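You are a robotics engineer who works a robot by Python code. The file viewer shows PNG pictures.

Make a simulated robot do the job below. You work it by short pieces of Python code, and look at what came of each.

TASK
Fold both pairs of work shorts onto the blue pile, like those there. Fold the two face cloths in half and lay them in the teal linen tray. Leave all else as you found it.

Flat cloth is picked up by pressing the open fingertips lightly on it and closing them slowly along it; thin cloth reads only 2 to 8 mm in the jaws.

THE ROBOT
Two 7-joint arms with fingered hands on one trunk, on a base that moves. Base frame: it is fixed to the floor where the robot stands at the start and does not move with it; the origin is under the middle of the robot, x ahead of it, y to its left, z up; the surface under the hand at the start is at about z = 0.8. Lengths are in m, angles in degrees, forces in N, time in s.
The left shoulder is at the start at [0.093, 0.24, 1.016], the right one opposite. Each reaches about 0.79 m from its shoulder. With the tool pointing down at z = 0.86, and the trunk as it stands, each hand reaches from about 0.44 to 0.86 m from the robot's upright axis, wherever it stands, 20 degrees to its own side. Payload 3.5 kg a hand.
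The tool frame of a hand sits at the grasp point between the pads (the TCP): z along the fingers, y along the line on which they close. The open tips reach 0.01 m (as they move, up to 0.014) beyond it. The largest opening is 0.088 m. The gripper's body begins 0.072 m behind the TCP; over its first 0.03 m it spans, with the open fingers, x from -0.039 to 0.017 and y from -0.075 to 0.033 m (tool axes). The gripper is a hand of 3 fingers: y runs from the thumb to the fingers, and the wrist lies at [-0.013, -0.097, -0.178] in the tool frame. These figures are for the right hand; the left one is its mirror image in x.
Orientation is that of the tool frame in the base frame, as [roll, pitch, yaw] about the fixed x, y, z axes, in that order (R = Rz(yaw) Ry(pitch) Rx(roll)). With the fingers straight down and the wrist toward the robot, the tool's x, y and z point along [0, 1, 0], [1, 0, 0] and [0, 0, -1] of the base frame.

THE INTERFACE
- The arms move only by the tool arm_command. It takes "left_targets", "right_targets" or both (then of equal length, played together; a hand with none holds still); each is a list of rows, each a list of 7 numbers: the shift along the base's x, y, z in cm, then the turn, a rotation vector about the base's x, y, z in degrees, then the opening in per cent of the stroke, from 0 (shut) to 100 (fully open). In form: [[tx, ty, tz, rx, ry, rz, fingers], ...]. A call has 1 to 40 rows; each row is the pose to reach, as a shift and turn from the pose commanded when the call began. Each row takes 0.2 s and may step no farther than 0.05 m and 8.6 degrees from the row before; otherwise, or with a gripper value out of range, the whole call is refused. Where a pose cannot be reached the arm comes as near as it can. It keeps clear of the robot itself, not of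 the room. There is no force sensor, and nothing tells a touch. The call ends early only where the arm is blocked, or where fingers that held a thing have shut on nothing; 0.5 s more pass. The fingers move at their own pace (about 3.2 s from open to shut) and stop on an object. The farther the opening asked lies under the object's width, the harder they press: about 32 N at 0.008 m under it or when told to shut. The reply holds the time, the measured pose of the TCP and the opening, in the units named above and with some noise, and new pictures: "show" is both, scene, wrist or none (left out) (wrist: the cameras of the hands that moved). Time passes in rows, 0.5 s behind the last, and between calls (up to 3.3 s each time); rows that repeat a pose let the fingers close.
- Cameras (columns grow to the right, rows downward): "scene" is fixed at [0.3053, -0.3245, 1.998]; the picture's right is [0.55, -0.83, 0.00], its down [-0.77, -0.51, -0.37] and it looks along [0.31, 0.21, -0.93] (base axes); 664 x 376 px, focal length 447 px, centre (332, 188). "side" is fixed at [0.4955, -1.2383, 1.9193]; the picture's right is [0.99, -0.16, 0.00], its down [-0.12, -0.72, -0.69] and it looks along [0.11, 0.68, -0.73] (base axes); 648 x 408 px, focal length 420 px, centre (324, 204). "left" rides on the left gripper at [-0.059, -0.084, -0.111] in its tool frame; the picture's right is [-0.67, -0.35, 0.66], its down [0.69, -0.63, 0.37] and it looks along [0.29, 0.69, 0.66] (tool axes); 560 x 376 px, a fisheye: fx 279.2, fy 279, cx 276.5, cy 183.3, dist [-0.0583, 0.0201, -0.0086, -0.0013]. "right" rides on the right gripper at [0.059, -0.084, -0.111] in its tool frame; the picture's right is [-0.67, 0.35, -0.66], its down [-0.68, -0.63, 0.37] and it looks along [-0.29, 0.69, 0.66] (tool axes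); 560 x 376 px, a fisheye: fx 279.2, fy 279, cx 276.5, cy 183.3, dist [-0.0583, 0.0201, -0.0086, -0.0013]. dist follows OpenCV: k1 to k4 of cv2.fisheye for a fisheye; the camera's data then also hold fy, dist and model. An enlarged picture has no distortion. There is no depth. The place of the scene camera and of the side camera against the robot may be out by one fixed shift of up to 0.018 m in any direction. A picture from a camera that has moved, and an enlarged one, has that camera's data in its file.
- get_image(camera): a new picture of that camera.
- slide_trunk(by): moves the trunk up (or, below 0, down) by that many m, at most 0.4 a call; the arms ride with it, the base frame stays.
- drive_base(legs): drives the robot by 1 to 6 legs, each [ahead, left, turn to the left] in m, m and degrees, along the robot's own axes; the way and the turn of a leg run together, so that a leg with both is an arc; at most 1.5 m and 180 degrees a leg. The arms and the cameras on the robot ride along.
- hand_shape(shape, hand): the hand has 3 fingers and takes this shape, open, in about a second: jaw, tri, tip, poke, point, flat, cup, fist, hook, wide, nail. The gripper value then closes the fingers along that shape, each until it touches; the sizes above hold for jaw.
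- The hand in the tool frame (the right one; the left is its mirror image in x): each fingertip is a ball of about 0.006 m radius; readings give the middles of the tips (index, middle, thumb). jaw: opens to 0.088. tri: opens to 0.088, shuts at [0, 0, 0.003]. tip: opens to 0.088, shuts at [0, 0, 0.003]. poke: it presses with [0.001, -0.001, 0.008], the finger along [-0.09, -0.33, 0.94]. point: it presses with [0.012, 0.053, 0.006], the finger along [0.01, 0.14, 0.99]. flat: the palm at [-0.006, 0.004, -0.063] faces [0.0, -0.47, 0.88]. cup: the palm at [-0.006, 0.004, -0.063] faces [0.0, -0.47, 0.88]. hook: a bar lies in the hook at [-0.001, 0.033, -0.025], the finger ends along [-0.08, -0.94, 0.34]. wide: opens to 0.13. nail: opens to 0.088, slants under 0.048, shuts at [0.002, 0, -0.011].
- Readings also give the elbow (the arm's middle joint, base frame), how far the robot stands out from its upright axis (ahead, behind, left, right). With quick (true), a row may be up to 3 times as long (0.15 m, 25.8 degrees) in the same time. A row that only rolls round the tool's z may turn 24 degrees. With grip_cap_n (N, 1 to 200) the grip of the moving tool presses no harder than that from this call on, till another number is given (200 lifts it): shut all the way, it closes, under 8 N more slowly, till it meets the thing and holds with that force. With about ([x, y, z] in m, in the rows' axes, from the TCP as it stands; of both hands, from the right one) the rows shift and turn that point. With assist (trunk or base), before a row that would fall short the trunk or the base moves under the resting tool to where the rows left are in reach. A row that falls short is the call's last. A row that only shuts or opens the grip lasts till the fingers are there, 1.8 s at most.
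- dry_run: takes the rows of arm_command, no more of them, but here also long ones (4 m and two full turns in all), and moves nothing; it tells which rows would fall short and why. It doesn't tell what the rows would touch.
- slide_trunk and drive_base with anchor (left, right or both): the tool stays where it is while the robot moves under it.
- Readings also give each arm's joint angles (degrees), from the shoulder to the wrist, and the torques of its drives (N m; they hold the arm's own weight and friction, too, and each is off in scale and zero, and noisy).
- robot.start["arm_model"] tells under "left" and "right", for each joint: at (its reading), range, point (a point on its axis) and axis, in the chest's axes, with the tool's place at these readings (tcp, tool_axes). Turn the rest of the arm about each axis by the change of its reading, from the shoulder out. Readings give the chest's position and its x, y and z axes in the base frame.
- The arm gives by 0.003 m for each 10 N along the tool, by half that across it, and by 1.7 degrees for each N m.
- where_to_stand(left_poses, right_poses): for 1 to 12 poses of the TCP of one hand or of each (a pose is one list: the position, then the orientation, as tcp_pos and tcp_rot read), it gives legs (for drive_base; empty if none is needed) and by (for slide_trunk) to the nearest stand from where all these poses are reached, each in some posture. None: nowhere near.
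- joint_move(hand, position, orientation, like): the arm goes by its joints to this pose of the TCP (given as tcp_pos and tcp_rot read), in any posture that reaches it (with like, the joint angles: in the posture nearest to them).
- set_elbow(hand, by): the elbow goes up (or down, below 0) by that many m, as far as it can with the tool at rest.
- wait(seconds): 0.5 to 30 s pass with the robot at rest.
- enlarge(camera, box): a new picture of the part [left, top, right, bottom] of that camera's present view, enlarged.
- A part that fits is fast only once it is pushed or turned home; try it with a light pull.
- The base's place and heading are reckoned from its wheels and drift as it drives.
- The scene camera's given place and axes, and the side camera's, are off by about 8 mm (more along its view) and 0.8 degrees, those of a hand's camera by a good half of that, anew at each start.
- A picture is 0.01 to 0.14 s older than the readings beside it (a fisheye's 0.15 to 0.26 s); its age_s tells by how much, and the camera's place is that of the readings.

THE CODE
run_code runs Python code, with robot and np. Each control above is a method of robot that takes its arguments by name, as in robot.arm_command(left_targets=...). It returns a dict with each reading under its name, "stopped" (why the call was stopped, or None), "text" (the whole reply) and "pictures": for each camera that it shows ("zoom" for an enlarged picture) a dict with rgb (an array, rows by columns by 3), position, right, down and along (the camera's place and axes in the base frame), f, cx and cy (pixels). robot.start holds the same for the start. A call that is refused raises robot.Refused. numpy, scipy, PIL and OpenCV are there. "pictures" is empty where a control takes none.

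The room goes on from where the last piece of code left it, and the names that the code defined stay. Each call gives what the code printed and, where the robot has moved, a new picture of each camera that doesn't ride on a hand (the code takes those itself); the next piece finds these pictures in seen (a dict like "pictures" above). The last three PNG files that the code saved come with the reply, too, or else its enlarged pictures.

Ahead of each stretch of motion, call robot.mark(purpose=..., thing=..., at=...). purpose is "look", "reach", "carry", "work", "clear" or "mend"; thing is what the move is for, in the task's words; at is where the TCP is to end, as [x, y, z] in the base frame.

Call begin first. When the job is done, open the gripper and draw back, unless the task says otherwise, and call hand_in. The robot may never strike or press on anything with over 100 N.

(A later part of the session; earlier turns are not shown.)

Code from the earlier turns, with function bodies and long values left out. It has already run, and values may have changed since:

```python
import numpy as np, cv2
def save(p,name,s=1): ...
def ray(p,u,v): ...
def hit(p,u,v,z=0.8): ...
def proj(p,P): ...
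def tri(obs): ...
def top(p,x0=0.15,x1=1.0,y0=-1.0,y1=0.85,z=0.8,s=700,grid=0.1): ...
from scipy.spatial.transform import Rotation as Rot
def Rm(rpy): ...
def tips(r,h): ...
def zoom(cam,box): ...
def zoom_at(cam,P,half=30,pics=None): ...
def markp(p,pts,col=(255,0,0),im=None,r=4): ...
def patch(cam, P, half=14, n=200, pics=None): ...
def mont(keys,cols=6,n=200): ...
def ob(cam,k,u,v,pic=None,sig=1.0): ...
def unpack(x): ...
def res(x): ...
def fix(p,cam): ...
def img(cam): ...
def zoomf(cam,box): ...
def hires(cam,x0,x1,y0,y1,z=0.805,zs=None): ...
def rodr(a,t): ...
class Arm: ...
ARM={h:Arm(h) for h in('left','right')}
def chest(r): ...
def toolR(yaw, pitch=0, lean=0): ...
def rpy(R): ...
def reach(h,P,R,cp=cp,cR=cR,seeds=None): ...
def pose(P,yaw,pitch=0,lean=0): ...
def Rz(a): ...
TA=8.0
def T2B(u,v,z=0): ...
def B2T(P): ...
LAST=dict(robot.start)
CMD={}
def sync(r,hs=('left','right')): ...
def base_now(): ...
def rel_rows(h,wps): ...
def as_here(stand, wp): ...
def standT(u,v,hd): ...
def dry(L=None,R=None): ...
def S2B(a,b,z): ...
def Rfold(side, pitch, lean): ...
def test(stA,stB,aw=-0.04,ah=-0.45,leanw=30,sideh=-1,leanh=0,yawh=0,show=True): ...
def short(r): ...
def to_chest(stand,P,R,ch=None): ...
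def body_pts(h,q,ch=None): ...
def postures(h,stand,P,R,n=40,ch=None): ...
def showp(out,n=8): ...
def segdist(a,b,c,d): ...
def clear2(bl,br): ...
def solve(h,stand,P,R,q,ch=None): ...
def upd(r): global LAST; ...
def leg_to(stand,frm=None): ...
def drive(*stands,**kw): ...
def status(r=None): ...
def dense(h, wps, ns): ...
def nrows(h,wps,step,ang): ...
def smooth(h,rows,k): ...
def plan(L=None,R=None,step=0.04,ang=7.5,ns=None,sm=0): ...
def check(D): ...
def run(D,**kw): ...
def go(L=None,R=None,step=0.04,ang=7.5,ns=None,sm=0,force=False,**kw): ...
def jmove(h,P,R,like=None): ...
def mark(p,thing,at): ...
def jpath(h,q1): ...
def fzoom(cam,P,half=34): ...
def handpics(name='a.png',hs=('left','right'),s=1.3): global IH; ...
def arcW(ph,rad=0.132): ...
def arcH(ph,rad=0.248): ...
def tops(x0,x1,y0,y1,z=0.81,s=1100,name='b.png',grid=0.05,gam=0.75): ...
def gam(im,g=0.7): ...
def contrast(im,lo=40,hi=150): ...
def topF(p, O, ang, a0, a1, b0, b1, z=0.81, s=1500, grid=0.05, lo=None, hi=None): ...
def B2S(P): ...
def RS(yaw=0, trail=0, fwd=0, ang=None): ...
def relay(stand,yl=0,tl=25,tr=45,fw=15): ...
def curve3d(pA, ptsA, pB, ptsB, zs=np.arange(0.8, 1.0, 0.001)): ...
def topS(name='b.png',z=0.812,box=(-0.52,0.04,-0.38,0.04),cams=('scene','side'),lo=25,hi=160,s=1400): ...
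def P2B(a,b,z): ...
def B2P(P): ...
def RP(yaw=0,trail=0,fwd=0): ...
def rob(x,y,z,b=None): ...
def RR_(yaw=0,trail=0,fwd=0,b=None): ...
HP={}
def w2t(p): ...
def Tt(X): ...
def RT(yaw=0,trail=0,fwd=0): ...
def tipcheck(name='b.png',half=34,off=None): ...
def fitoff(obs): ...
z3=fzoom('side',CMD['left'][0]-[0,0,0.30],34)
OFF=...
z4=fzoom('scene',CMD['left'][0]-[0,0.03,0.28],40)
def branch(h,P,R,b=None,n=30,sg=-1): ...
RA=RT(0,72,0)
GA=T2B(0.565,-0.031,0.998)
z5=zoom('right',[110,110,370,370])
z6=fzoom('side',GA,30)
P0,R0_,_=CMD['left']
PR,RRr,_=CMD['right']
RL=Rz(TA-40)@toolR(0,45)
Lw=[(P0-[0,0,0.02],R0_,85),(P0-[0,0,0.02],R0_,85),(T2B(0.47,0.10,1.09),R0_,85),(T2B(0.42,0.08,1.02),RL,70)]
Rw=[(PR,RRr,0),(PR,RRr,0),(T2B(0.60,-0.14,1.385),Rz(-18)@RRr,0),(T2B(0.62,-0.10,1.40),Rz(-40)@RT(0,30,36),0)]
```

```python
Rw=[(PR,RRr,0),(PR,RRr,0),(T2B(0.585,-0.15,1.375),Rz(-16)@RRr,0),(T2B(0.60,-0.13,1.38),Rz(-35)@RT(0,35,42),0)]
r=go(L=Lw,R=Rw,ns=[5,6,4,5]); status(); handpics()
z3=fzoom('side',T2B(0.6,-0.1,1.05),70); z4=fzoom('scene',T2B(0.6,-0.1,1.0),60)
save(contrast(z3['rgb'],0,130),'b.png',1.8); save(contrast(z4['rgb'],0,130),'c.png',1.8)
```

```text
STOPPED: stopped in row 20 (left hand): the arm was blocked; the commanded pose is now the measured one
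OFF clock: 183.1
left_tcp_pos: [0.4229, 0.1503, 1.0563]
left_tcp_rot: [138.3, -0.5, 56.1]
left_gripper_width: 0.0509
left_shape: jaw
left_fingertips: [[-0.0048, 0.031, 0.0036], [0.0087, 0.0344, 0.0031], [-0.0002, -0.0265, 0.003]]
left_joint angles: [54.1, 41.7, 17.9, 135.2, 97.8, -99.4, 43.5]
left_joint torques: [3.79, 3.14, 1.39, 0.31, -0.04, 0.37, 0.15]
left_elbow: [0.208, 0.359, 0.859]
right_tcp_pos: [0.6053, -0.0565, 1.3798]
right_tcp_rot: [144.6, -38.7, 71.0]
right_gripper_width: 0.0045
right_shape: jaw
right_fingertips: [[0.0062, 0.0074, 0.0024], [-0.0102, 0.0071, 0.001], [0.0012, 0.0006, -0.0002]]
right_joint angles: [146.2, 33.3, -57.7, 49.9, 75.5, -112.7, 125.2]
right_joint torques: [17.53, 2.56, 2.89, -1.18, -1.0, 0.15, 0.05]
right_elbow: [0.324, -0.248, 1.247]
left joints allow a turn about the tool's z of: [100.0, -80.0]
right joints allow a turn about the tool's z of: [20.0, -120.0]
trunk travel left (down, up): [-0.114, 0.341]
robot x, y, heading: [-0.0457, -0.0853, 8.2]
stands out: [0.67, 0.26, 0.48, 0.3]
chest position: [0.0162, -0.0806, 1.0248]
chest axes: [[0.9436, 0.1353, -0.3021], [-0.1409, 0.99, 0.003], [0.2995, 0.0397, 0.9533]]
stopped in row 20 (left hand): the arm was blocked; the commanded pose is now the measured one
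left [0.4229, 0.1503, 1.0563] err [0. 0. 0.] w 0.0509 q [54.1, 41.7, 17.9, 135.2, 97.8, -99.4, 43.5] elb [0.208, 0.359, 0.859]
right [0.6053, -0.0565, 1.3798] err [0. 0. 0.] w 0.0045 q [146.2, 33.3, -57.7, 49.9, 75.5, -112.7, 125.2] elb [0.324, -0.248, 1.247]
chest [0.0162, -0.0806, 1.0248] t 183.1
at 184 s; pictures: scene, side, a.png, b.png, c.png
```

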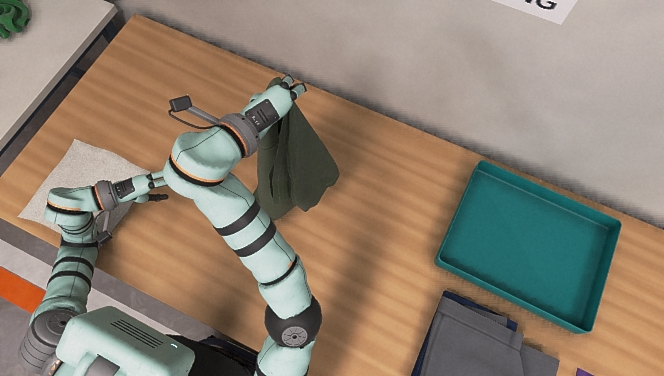

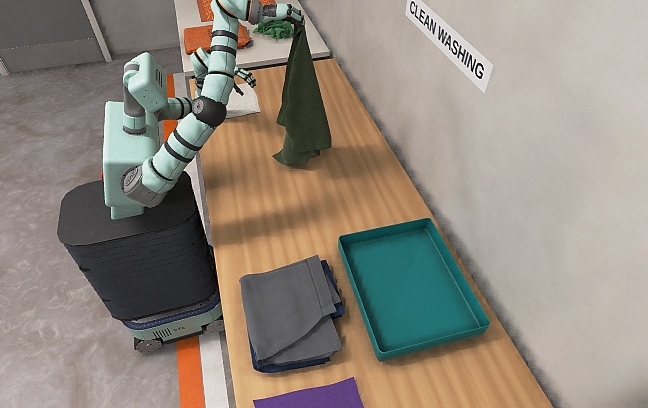

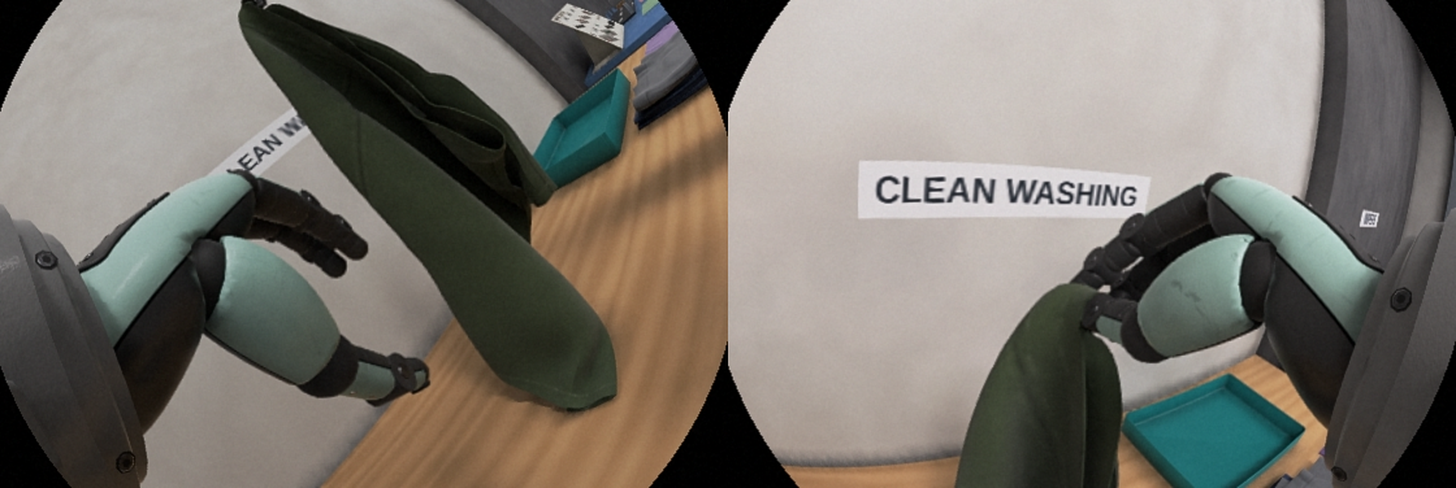

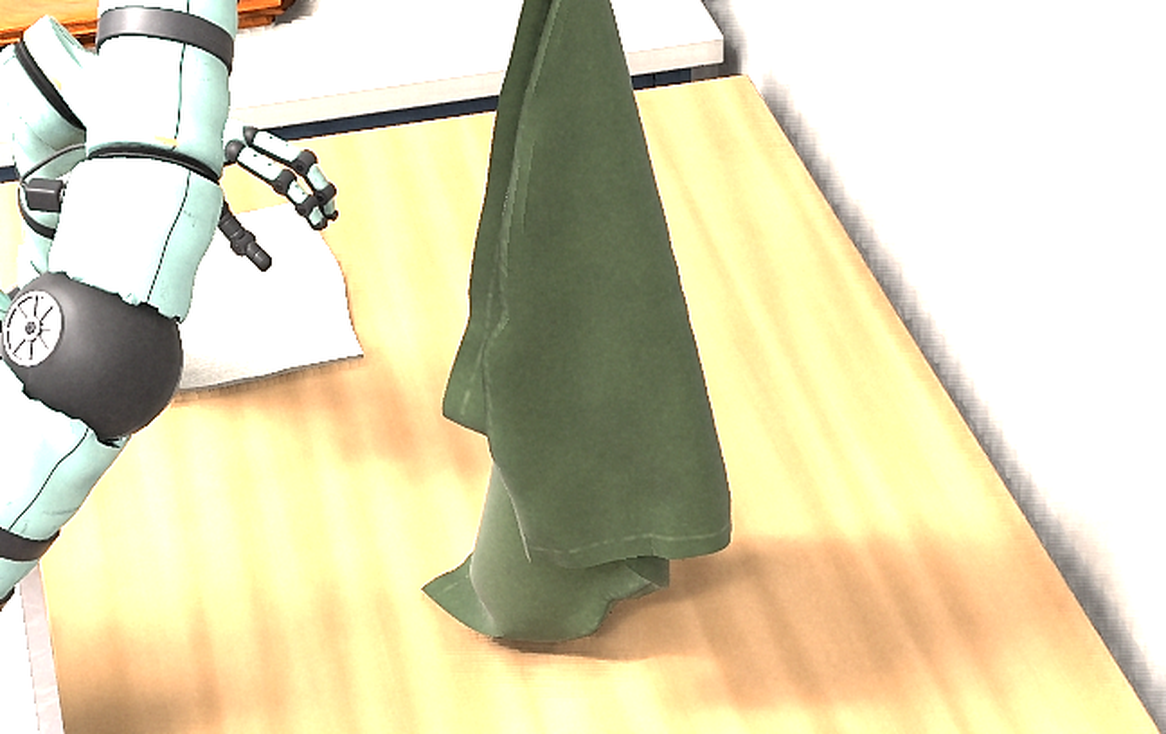

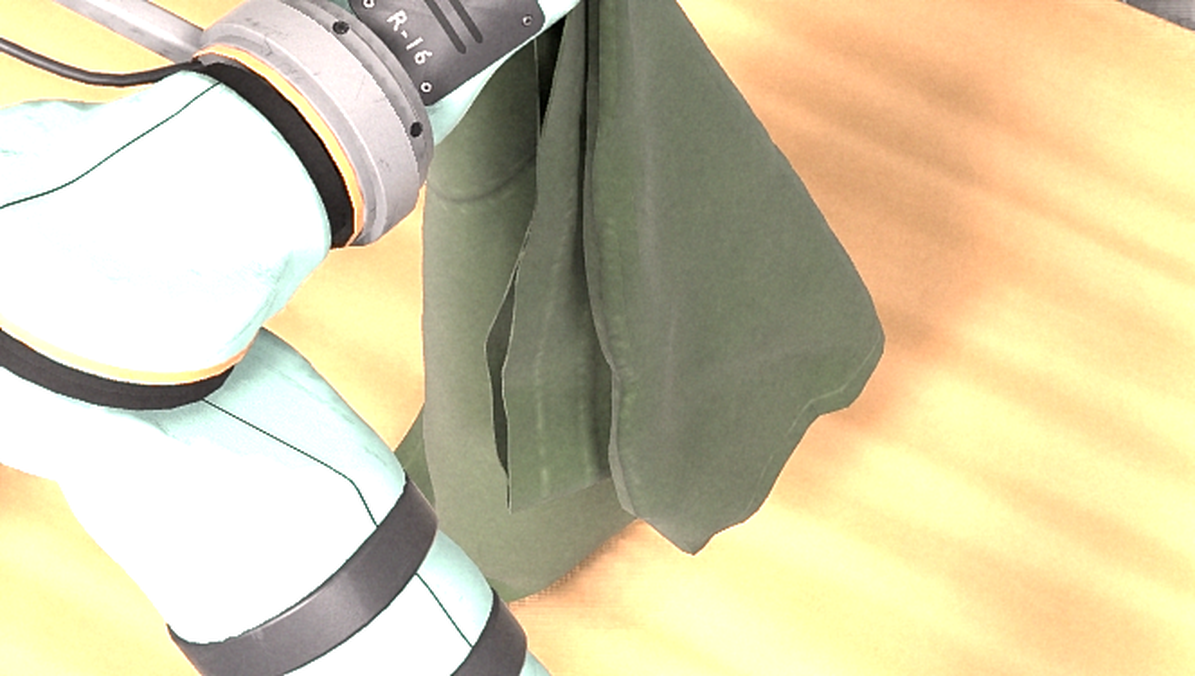

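```python
def track(h,rows,q=None,ch=None,gain=0.0):
    A=ARM[h]; c,Rc=ch or chest(LAST); q=np.radians(LAST[h+'_joint angles']) if q is None else q.copy(); out=[]
    lo=A.lim[:,0]+0.02;hi=A.lim[:,1]-0.02
    for P,R,g in rows:
        Pc=Rc.T@(np.array(P)-c); Rr=Rc.T@R
        for it in range(25):
            p,Rk,ps,ax=A.fk(q); e=np.r_[Pc-p,0.25*Rot.from_matrix(Rr@Rk.T).as_rotvec()]
            if np.linalg.norm(e)<4e-4: break
            J=np.vstack([np.cross(ax,p-ps).T,0.25*ax.T]); dq=J.T@np.linalg.solve(J@J.T+1e-4*np.eye(6),e)
            q=np.clip(q+dq*min(1,0.05/np.abs(dq).max()),lo,hi)
        p,Rk,ps,ax=A.fk(q); out.append((q.copy(),c+Rc@ps[3],c+Rc@ps[5]))
    return out
q0=np.radians([82.2,36.1,-2.0,106.8,90.3,-100.5,41.8]); sv=CMD['left']; CMD['left']=[P0,R0_,0]
rows=dense('left',[Lw[2],(np.array(LAST['left_tcp_pos']),Rm(LAST['left_tcp_rot']),0)],[8,8]); CMD['left']=sv
t=track('left',rows,q0); print(np.degrees(t[-1][0]).round(0),t[-1][1],LAST['left_elbow'])
mark('mend','left elbow, off the table',CMD['left'][0])
r=upd(robot.set_elbow(hand='left',by=0.2)); sync(r,['left']); status()
z3=fzoom('side',T2B(0.55,-0.12,1.0),40); z4=fzoom('scene',T2B(0.55,-0.12,1.0),40); z5=zoom('left',[330,50,440,170])
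save(contrast(z3['rgb'],0,110),'a.png',1.6); save(contrast(z4['rgb'],0,110),'b.png',1.6); save(contrast(z5['rgb'],0,80),'c.png',1.6)
```

```text
[ 54.  41.  18. 135.  98. -99.  42.] [0.2058 0.3527 0.8587] [0.208, 0.359, 0.859]
left [0.4239, 0.1537, 1.0566] err [0. 0. 0.] w 0.0589 q [42.3, 97.1, -0.6, 134.5, 83.5, -31.0, 43.0] elb [0.066, 0.463, 1.064]
right [0.606, -0.0522, 1.3805] err [0.7 4.3 0.7] w 0.0045 q [146.2, 33.5, -57.7, 50.4, 75.7, -113.1, 125.5] elb [0.324, -0.249, 1.249]
chest [0.0178, -0.0766, 1.0256] t 185.4
at 186 s; pictures: scene, side, a.png, b.png, c.png
```

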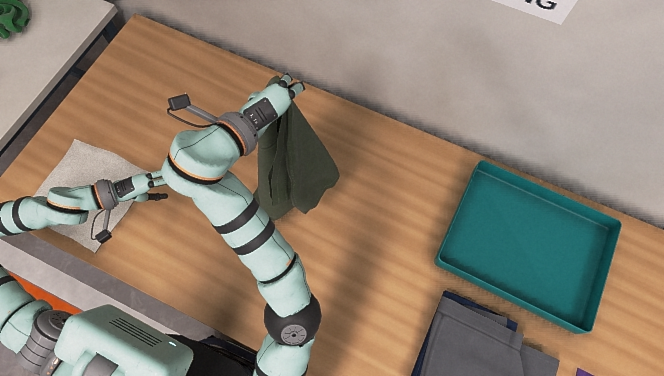

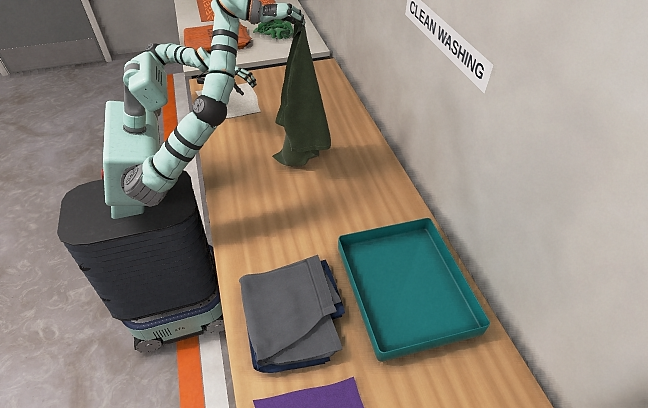

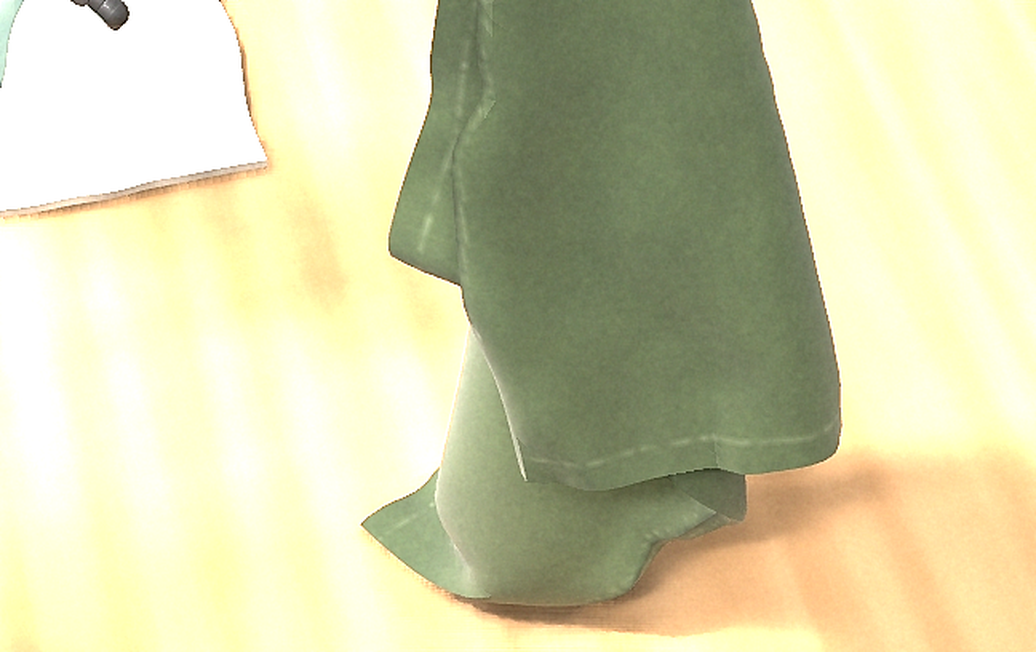

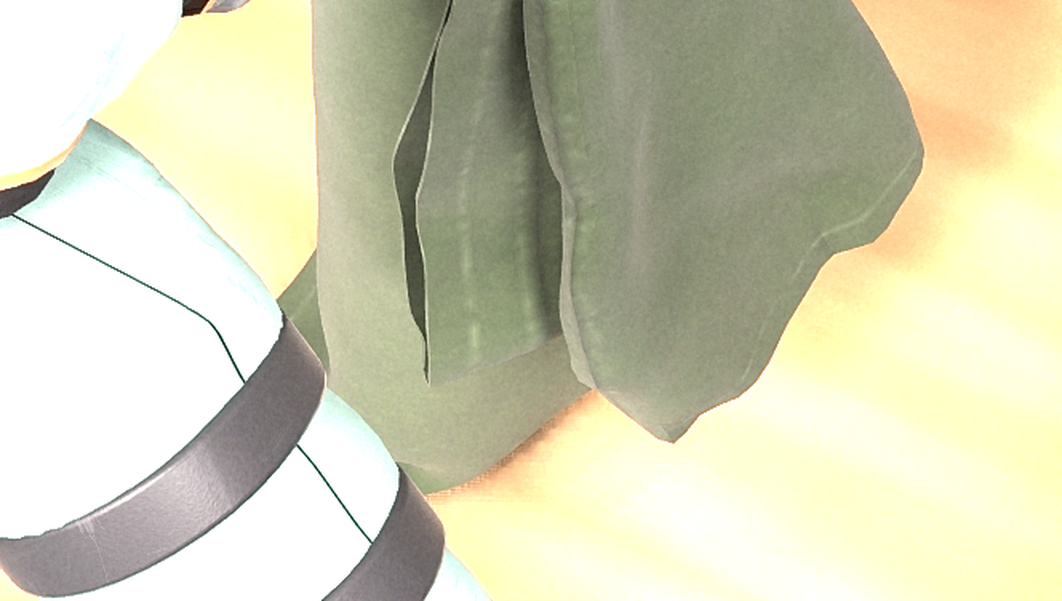

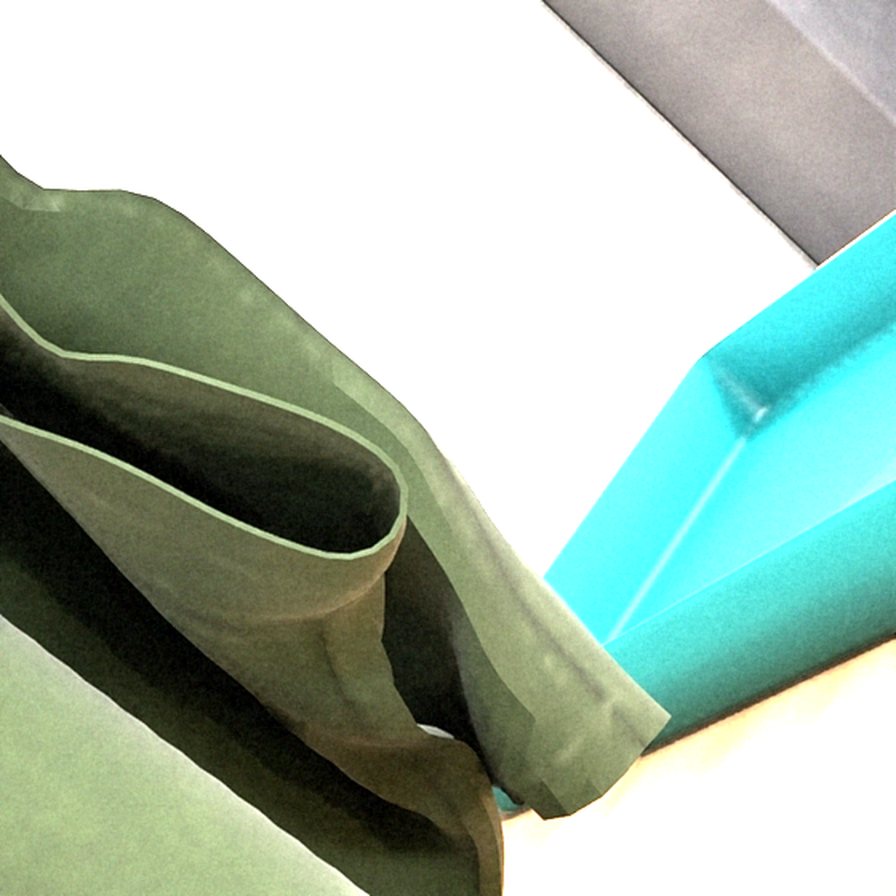

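```python
def floor_at(P):
    u,v,_=B2T(P)
    if u<0.212-0.07: return 0.0
    f=0.80
    if 0.2<u<0.63 and -0.94<v<-0.49: f=0.895
    if u>0.54 and -0.98<v<-0.44: f=max(f,0.855)
    if v>0.68: f=0.87
    return f
def elbows(D):
    o={}
    for h,d in D.items():
        t=track(h,d); o[h]=(round(min(x[1][2]-floor_at(x[1]) for x in t),3),round(min(x[2][2]-floor_at(x[2]) for x in t),3),np.degrees(t[-1][0]).round(0).tolist())
    return o
def go(L=None,R=None,step=0.04,ang=7.5,ns=None,sm=0,force=False,emin=0.08,**kw):
    D=plan(L,R,step,ang,ns,sm); c=check(D); el=elbows(D)
    if not force and (c!='OK' or any(v[0]<emin or v[1]<0.06 for v in el.values())): raise RuntimeError('dry run: '+c+' elbows '+str(el))
    return run(D,**kw)
for nm,a,b_,c_ in (('B1',(390,252),(428,383),(385,545)),('hem out',(524,478),(673,442),(668,715)),('loop',(432,72),(415,200),(62,353))):
    o=[(w2t(z3),a[0]/1.6,a[1]/1.6),(w2t(z4),b_[0]/1.6,b_[1]/1.6),(z5,c_[0]/1.6,c_[1]/1.6)]
    X,e=tri(o); HP[nm]=X; print(nm,Tt(X),np.round(e,4),'from pinch %.3f'%np.linalg.norm(X-CMD['right'][0]))
X,e=tri([(w2t(z4),555/1.6,337/1.6),(z5,383/1.6,610/1.6)]); print('band',Tt(X),e)
print(Tt(z5['position']),Tt(CMD['right'][0]),Tt(CMD['left'][0]))
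```

```text
B1 [ 0.498 -0.119  1.037] [0.004  0.0047 0.0045] from pinch 0.356
hem out [ 0.534 -0.182  0.955] [0.0015 0.0014 0.0014] from pinch 0.431
loop [ 0.522 -0.113  1.112] [0.0066 0.0033 0.006 ] from pinch 0.278
band [ 0.534 -0.146  1.019] [np.float64(0.0021755920272532726), np.float64(0.0021755920272532566)]
[0.301 0.142 1.083] [ 0.592 -0.14   1.38 ] [0.441 0.093 1.057]
at 186 s; pictures: none, as the robot has not moved
```

```python
RB=Rz(35)@RT(0,-76,0); GB=T2B(0.517,-0.128,1.048)
mark('reach','green work shorts, second waist corner',GB)
D=plan(L=[(GB-0.065*RB[:,2],RB,55)],step=0.025); print(check(D),elbows(D), short(dry(L=[D['left'][-1],(GB,RB,55)])))
r=go(L=[(GB-0.065*RB[:,2],RB,55)],step=0.025); status(); handpics()
z6=zoom('left',[190,110,450,370]); save(contrast(z6['rgb'],0,100),'b.png',1.6)
z7=fzoom('side',GB,30); save(contrast(z7['rgb'],0,130),'c.png',1.6); print(proj(z6,HP['B1'])*1.6)
```

```text
OK {'left': (np.float64(0.1), np.float64(0.292), [75.0, 30.0, -30.0, 133.0, 50.0, -120.0, 170.0])} OK
left [0.4872, -0.0095, 1.063] err [ 0.4 -0.8 -0.7] w 0.0483 q [71.6, 21.1, -24.7, 133.6, 47.5, -123.7, 162.6] elb [0.295, 0.23, 0.871]
right [0.6071, -0.0528, 1.38] err [1.8 3.7 0.2] w 0.0045 q [146.4, 33.4, -57.6, 50.3, 75.8, -113.2, 125.5] elb [0.323, -0.249, 1.249]
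chest [0.0195, -0.0773, 1.025] t 188.9
[372.637  443.4526]
at 190 s; pictures: scene, side, a.png, b.png, c.png
```

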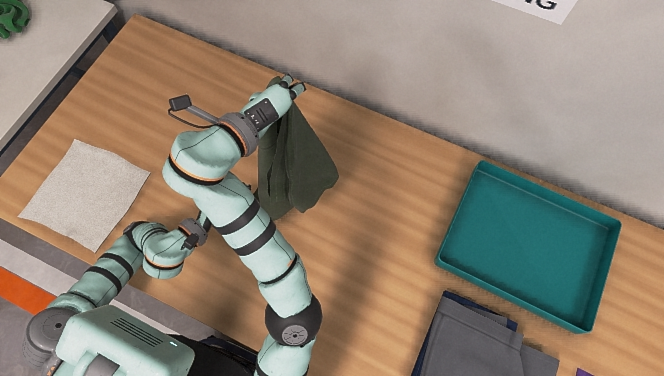

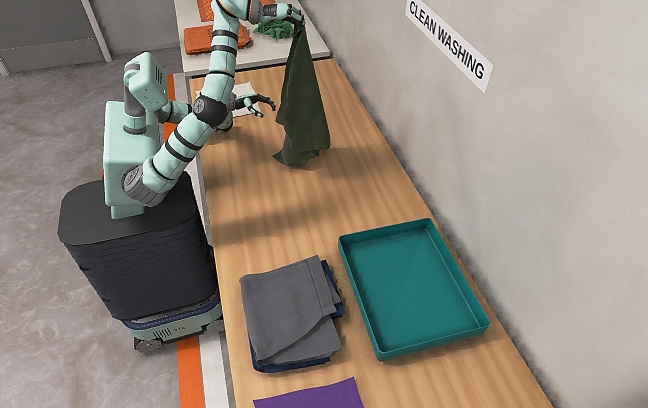

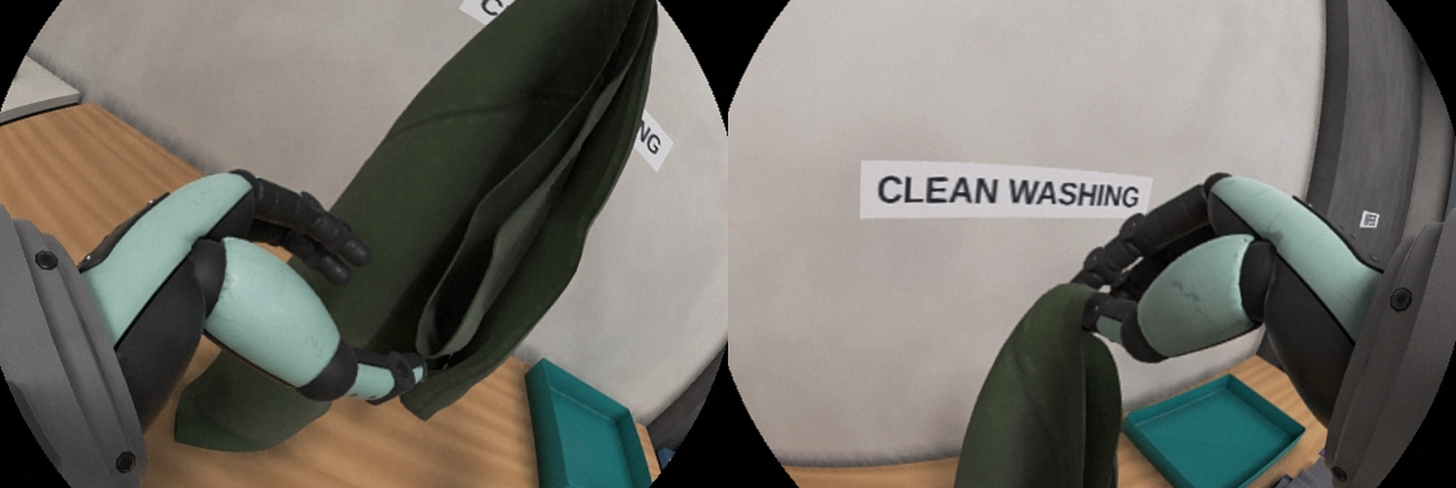

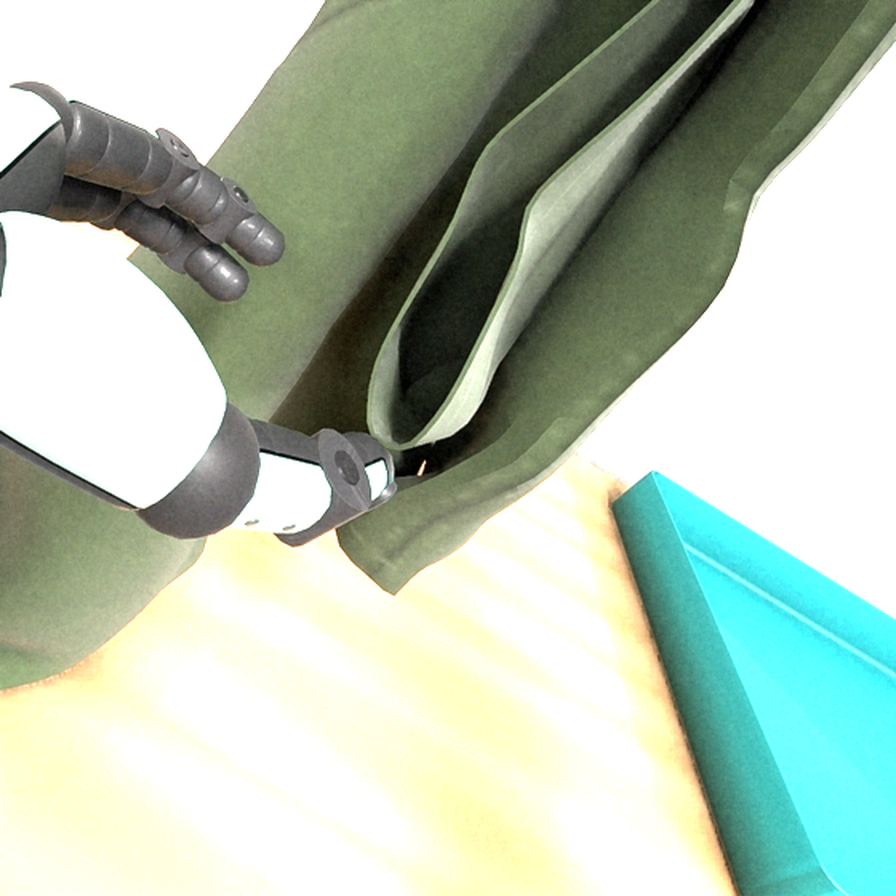

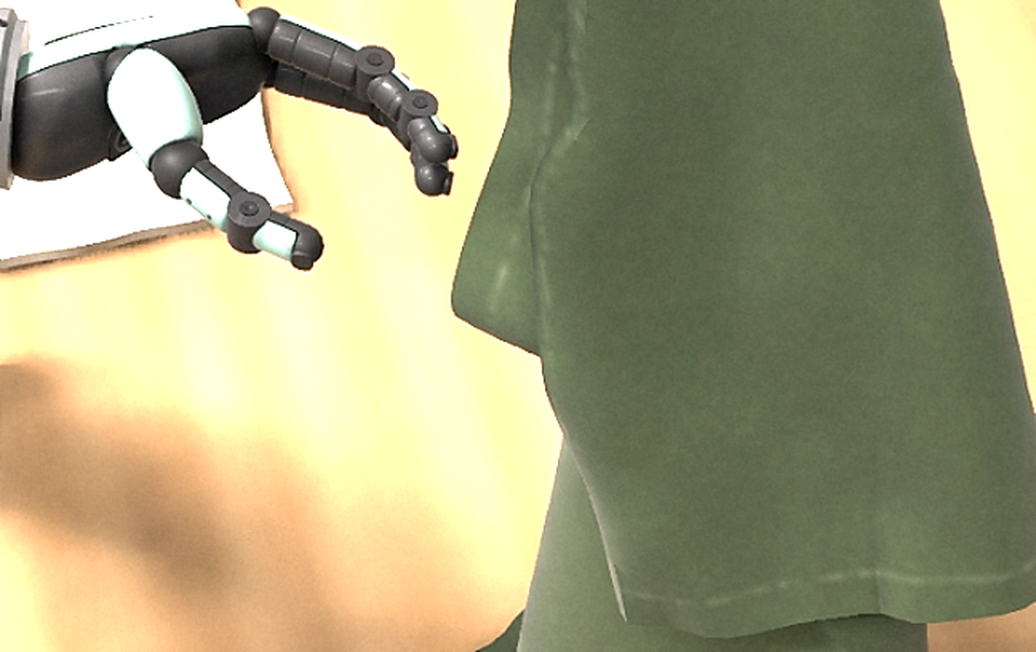

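```python
import inspect
status()
```

```text
left [0.4872, -0.0095, 1.063] err [ 0.4 -0.8 -0.7] w 0.0483 q [71.6, 21.1, -24.7, 133.6, 47.5, -123.7, 162.6] elb [0.295, 0.23, 0.871]
right [0.6071, -0.0528, 1.38] err [1.8 3.7 0.2] w 0.0045 q [146.4, 33.4, -57.6, 50.3, 75.8, -113.2, 125.5] elb [0.323, -0.249, 1.249]
chest [0.0195, -0.0773, 1.025] t 188.9
at 190 s; pictures: none, as the robot has not moved
```

```python
handpics('a.png')
S=img('scene'); D_=img('side')
save(np.vstack([np.pad(S['rgb'],((0,0),(0,0),(0,0))),np.pad(D_['rgb'],((0,0),(0,16),(0,0)))]),'b.png',1.5)
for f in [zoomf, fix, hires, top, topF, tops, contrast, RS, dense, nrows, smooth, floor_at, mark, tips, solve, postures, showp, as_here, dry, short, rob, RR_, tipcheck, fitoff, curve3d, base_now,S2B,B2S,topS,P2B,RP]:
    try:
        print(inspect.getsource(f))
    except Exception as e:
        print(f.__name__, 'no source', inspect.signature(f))
print(HP)
```

```text
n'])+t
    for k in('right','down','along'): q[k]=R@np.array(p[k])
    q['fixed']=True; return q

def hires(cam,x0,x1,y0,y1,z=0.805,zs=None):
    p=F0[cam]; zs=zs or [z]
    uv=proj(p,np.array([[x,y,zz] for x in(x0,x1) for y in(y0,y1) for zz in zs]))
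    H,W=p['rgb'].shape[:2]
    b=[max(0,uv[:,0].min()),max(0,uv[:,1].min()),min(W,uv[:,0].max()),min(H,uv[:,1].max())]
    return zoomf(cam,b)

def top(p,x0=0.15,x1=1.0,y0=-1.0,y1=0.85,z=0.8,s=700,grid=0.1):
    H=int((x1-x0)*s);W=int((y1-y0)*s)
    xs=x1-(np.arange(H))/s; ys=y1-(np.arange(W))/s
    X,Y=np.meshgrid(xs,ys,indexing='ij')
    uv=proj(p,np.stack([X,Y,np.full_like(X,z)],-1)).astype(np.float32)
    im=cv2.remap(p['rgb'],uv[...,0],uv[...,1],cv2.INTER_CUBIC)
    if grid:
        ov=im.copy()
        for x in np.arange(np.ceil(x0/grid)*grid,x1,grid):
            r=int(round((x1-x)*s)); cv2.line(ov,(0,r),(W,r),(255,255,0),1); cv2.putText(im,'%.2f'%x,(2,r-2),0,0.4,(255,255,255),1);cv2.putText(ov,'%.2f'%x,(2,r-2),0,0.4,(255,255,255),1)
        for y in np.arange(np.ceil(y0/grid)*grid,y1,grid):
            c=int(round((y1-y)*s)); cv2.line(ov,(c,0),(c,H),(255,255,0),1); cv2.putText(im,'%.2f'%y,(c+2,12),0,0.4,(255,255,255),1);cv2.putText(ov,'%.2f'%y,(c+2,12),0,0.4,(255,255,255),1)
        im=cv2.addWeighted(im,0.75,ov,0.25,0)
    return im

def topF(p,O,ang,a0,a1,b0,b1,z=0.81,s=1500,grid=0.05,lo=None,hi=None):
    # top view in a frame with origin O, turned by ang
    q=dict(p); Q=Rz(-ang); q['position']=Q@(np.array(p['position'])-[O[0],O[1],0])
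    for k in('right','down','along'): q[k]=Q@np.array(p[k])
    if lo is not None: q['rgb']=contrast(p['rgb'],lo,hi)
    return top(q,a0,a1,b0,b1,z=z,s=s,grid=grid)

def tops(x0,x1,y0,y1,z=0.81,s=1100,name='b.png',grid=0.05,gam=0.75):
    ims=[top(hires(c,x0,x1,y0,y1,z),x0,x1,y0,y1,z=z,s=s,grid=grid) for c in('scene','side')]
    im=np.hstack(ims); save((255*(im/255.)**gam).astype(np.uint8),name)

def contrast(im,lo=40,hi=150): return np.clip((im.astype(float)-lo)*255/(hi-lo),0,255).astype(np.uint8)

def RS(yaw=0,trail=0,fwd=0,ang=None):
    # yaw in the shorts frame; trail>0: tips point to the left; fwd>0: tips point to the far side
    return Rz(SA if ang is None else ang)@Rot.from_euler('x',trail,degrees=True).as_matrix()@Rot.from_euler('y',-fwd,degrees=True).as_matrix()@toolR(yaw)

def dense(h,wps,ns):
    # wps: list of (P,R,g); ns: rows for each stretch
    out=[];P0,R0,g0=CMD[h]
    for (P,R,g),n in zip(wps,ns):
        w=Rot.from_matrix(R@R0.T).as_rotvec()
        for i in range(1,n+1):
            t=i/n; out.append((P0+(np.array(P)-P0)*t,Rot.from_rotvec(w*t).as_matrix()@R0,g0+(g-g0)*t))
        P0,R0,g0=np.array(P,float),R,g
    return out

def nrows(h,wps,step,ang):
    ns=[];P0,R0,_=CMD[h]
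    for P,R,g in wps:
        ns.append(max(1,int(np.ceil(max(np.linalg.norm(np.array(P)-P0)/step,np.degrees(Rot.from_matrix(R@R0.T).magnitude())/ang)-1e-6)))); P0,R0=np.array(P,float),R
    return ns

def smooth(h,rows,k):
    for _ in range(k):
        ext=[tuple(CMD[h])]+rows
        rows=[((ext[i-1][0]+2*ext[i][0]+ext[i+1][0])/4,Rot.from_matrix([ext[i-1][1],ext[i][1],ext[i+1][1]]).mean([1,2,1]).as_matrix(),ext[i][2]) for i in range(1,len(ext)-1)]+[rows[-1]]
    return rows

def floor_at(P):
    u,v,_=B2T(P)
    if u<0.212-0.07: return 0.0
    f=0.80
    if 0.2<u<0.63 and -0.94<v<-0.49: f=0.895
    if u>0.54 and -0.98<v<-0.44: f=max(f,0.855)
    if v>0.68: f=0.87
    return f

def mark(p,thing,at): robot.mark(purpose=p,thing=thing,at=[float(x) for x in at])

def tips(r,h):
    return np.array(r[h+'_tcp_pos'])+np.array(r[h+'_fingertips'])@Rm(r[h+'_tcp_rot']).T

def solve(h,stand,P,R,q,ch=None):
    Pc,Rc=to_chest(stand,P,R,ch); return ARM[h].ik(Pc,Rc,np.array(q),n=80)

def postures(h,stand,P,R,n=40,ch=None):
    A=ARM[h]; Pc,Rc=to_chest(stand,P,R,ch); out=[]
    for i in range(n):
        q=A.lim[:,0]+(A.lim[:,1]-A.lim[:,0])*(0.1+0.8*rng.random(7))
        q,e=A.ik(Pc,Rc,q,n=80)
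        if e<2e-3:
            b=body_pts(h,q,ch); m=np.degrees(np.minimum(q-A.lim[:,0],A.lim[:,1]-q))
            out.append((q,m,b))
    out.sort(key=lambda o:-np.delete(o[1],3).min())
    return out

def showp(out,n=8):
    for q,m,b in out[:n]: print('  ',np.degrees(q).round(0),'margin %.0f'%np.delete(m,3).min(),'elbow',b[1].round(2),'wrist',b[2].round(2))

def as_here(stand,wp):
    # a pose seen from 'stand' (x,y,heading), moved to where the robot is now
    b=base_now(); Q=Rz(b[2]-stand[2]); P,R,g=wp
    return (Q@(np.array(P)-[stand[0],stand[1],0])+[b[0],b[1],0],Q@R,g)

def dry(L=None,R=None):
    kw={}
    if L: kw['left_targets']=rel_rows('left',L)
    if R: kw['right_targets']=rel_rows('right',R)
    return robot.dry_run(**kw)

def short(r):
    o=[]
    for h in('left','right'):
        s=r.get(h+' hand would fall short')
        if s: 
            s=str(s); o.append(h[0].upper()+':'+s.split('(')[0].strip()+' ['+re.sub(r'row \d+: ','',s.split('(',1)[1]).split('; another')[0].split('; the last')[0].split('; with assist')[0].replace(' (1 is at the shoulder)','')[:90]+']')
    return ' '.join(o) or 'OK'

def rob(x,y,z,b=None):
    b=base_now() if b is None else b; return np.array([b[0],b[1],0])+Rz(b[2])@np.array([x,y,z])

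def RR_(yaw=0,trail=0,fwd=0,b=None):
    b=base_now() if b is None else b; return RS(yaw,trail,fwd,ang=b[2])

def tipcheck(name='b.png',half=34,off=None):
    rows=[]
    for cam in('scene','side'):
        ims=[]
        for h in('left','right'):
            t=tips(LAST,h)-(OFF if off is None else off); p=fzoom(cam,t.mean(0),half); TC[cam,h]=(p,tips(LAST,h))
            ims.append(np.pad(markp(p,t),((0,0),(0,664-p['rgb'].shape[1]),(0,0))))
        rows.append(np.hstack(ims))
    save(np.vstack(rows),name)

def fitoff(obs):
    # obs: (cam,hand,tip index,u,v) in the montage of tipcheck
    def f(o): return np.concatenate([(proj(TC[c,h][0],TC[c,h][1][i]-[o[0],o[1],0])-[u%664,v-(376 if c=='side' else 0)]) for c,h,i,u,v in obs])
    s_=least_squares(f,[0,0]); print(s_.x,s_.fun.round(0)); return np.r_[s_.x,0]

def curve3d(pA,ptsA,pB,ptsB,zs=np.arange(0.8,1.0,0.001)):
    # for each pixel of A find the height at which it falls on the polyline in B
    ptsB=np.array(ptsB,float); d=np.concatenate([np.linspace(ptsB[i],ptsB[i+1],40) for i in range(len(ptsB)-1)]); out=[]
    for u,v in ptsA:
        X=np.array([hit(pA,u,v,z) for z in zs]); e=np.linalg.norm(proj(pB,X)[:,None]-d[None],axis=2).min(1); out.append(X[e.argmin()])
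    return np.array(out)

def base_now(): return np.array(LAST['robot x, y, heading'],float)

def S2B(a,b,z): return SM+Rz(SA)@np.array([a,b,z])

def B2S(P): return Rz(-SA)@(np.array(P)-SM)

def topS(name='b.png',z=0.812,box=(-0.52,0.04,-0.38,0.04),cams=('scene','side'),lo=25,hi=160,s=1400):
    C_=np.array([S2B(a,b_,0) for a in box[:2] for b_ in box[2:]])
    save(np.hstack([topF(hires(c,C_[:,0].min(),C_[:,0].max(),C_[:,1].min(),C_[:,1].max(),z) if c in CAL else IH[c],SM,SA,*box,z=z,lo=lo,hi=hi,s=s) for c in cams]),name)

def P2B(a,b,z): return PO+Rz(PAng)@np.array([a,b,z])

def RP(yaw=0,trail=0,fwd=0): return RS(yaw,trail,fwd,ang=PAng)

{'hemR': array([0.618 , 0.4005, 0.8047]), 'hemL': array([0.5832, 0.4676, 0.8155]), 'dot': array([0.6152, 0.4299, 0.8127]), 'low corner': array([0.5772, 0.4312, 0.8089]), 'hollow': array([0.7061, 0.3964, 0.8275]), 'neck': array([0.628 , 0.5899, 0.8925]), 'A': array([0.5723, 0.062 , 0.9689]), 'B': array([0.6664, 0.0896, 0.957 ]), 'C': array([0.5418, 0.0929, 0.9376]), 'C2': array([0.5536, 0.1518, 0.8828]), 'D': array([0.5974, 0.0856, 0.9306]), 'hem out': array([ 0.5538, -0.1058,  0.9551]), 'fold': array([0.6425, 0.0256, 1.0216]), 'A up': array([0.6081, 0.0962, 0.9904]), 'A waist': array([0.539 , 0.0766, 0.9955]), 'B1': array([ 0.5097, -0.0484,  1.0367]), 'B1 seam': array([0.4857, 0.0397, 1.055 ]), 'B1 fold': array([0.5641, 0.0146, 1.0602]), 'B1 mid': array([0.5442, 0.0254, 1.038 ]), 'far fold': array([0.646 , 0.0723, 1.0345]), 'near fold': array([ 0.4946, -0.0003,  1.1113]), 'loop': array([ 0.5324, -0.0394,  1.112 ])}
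at 190 s; pictures: a.png, b.png
```

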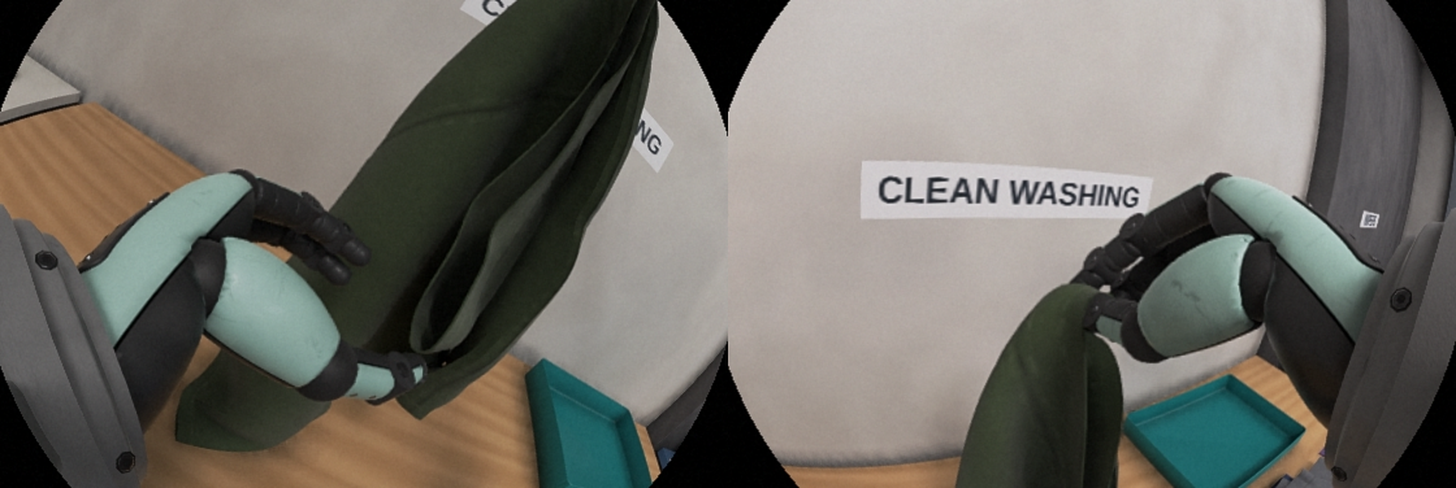

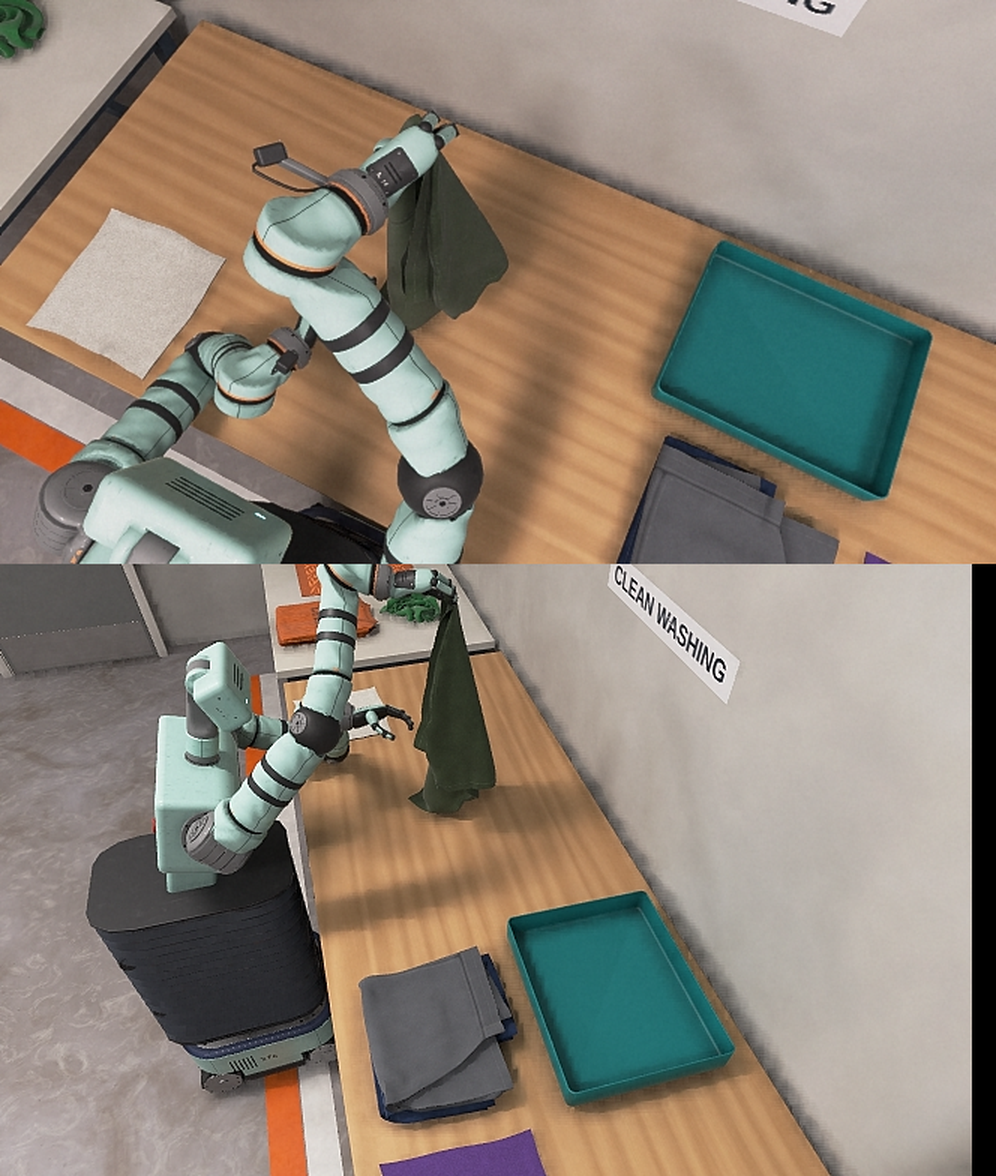

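```python
zl=zoom('left',[230,150,430,330])
zs=fzoom('side',HP['B1']-OFF,36)
g=lambda im,gm=0.6:(255*(im/255.)**gm).astype(np.uint8)
t=tips(LAST,'left')
print(zl['rgb'].shape,zs['rgb'].shape)
save(g(markp(zl,list(t)+[HP['B1']])),'a.png',1.6)
save(g(markp(w2t(zs),list(t)+[HP['B1']])),'b.png',1.6)
zc=fzoom('scene',HP['B1']-OFF,36)
save(g(markp(w2t(zc),list(t)+[HP['B1']])),'c.png',1.6)
```

```text
(560, 560, 3) (408, 648, 3)
at 190 s; pictures: a.png, b.png, c.png
```

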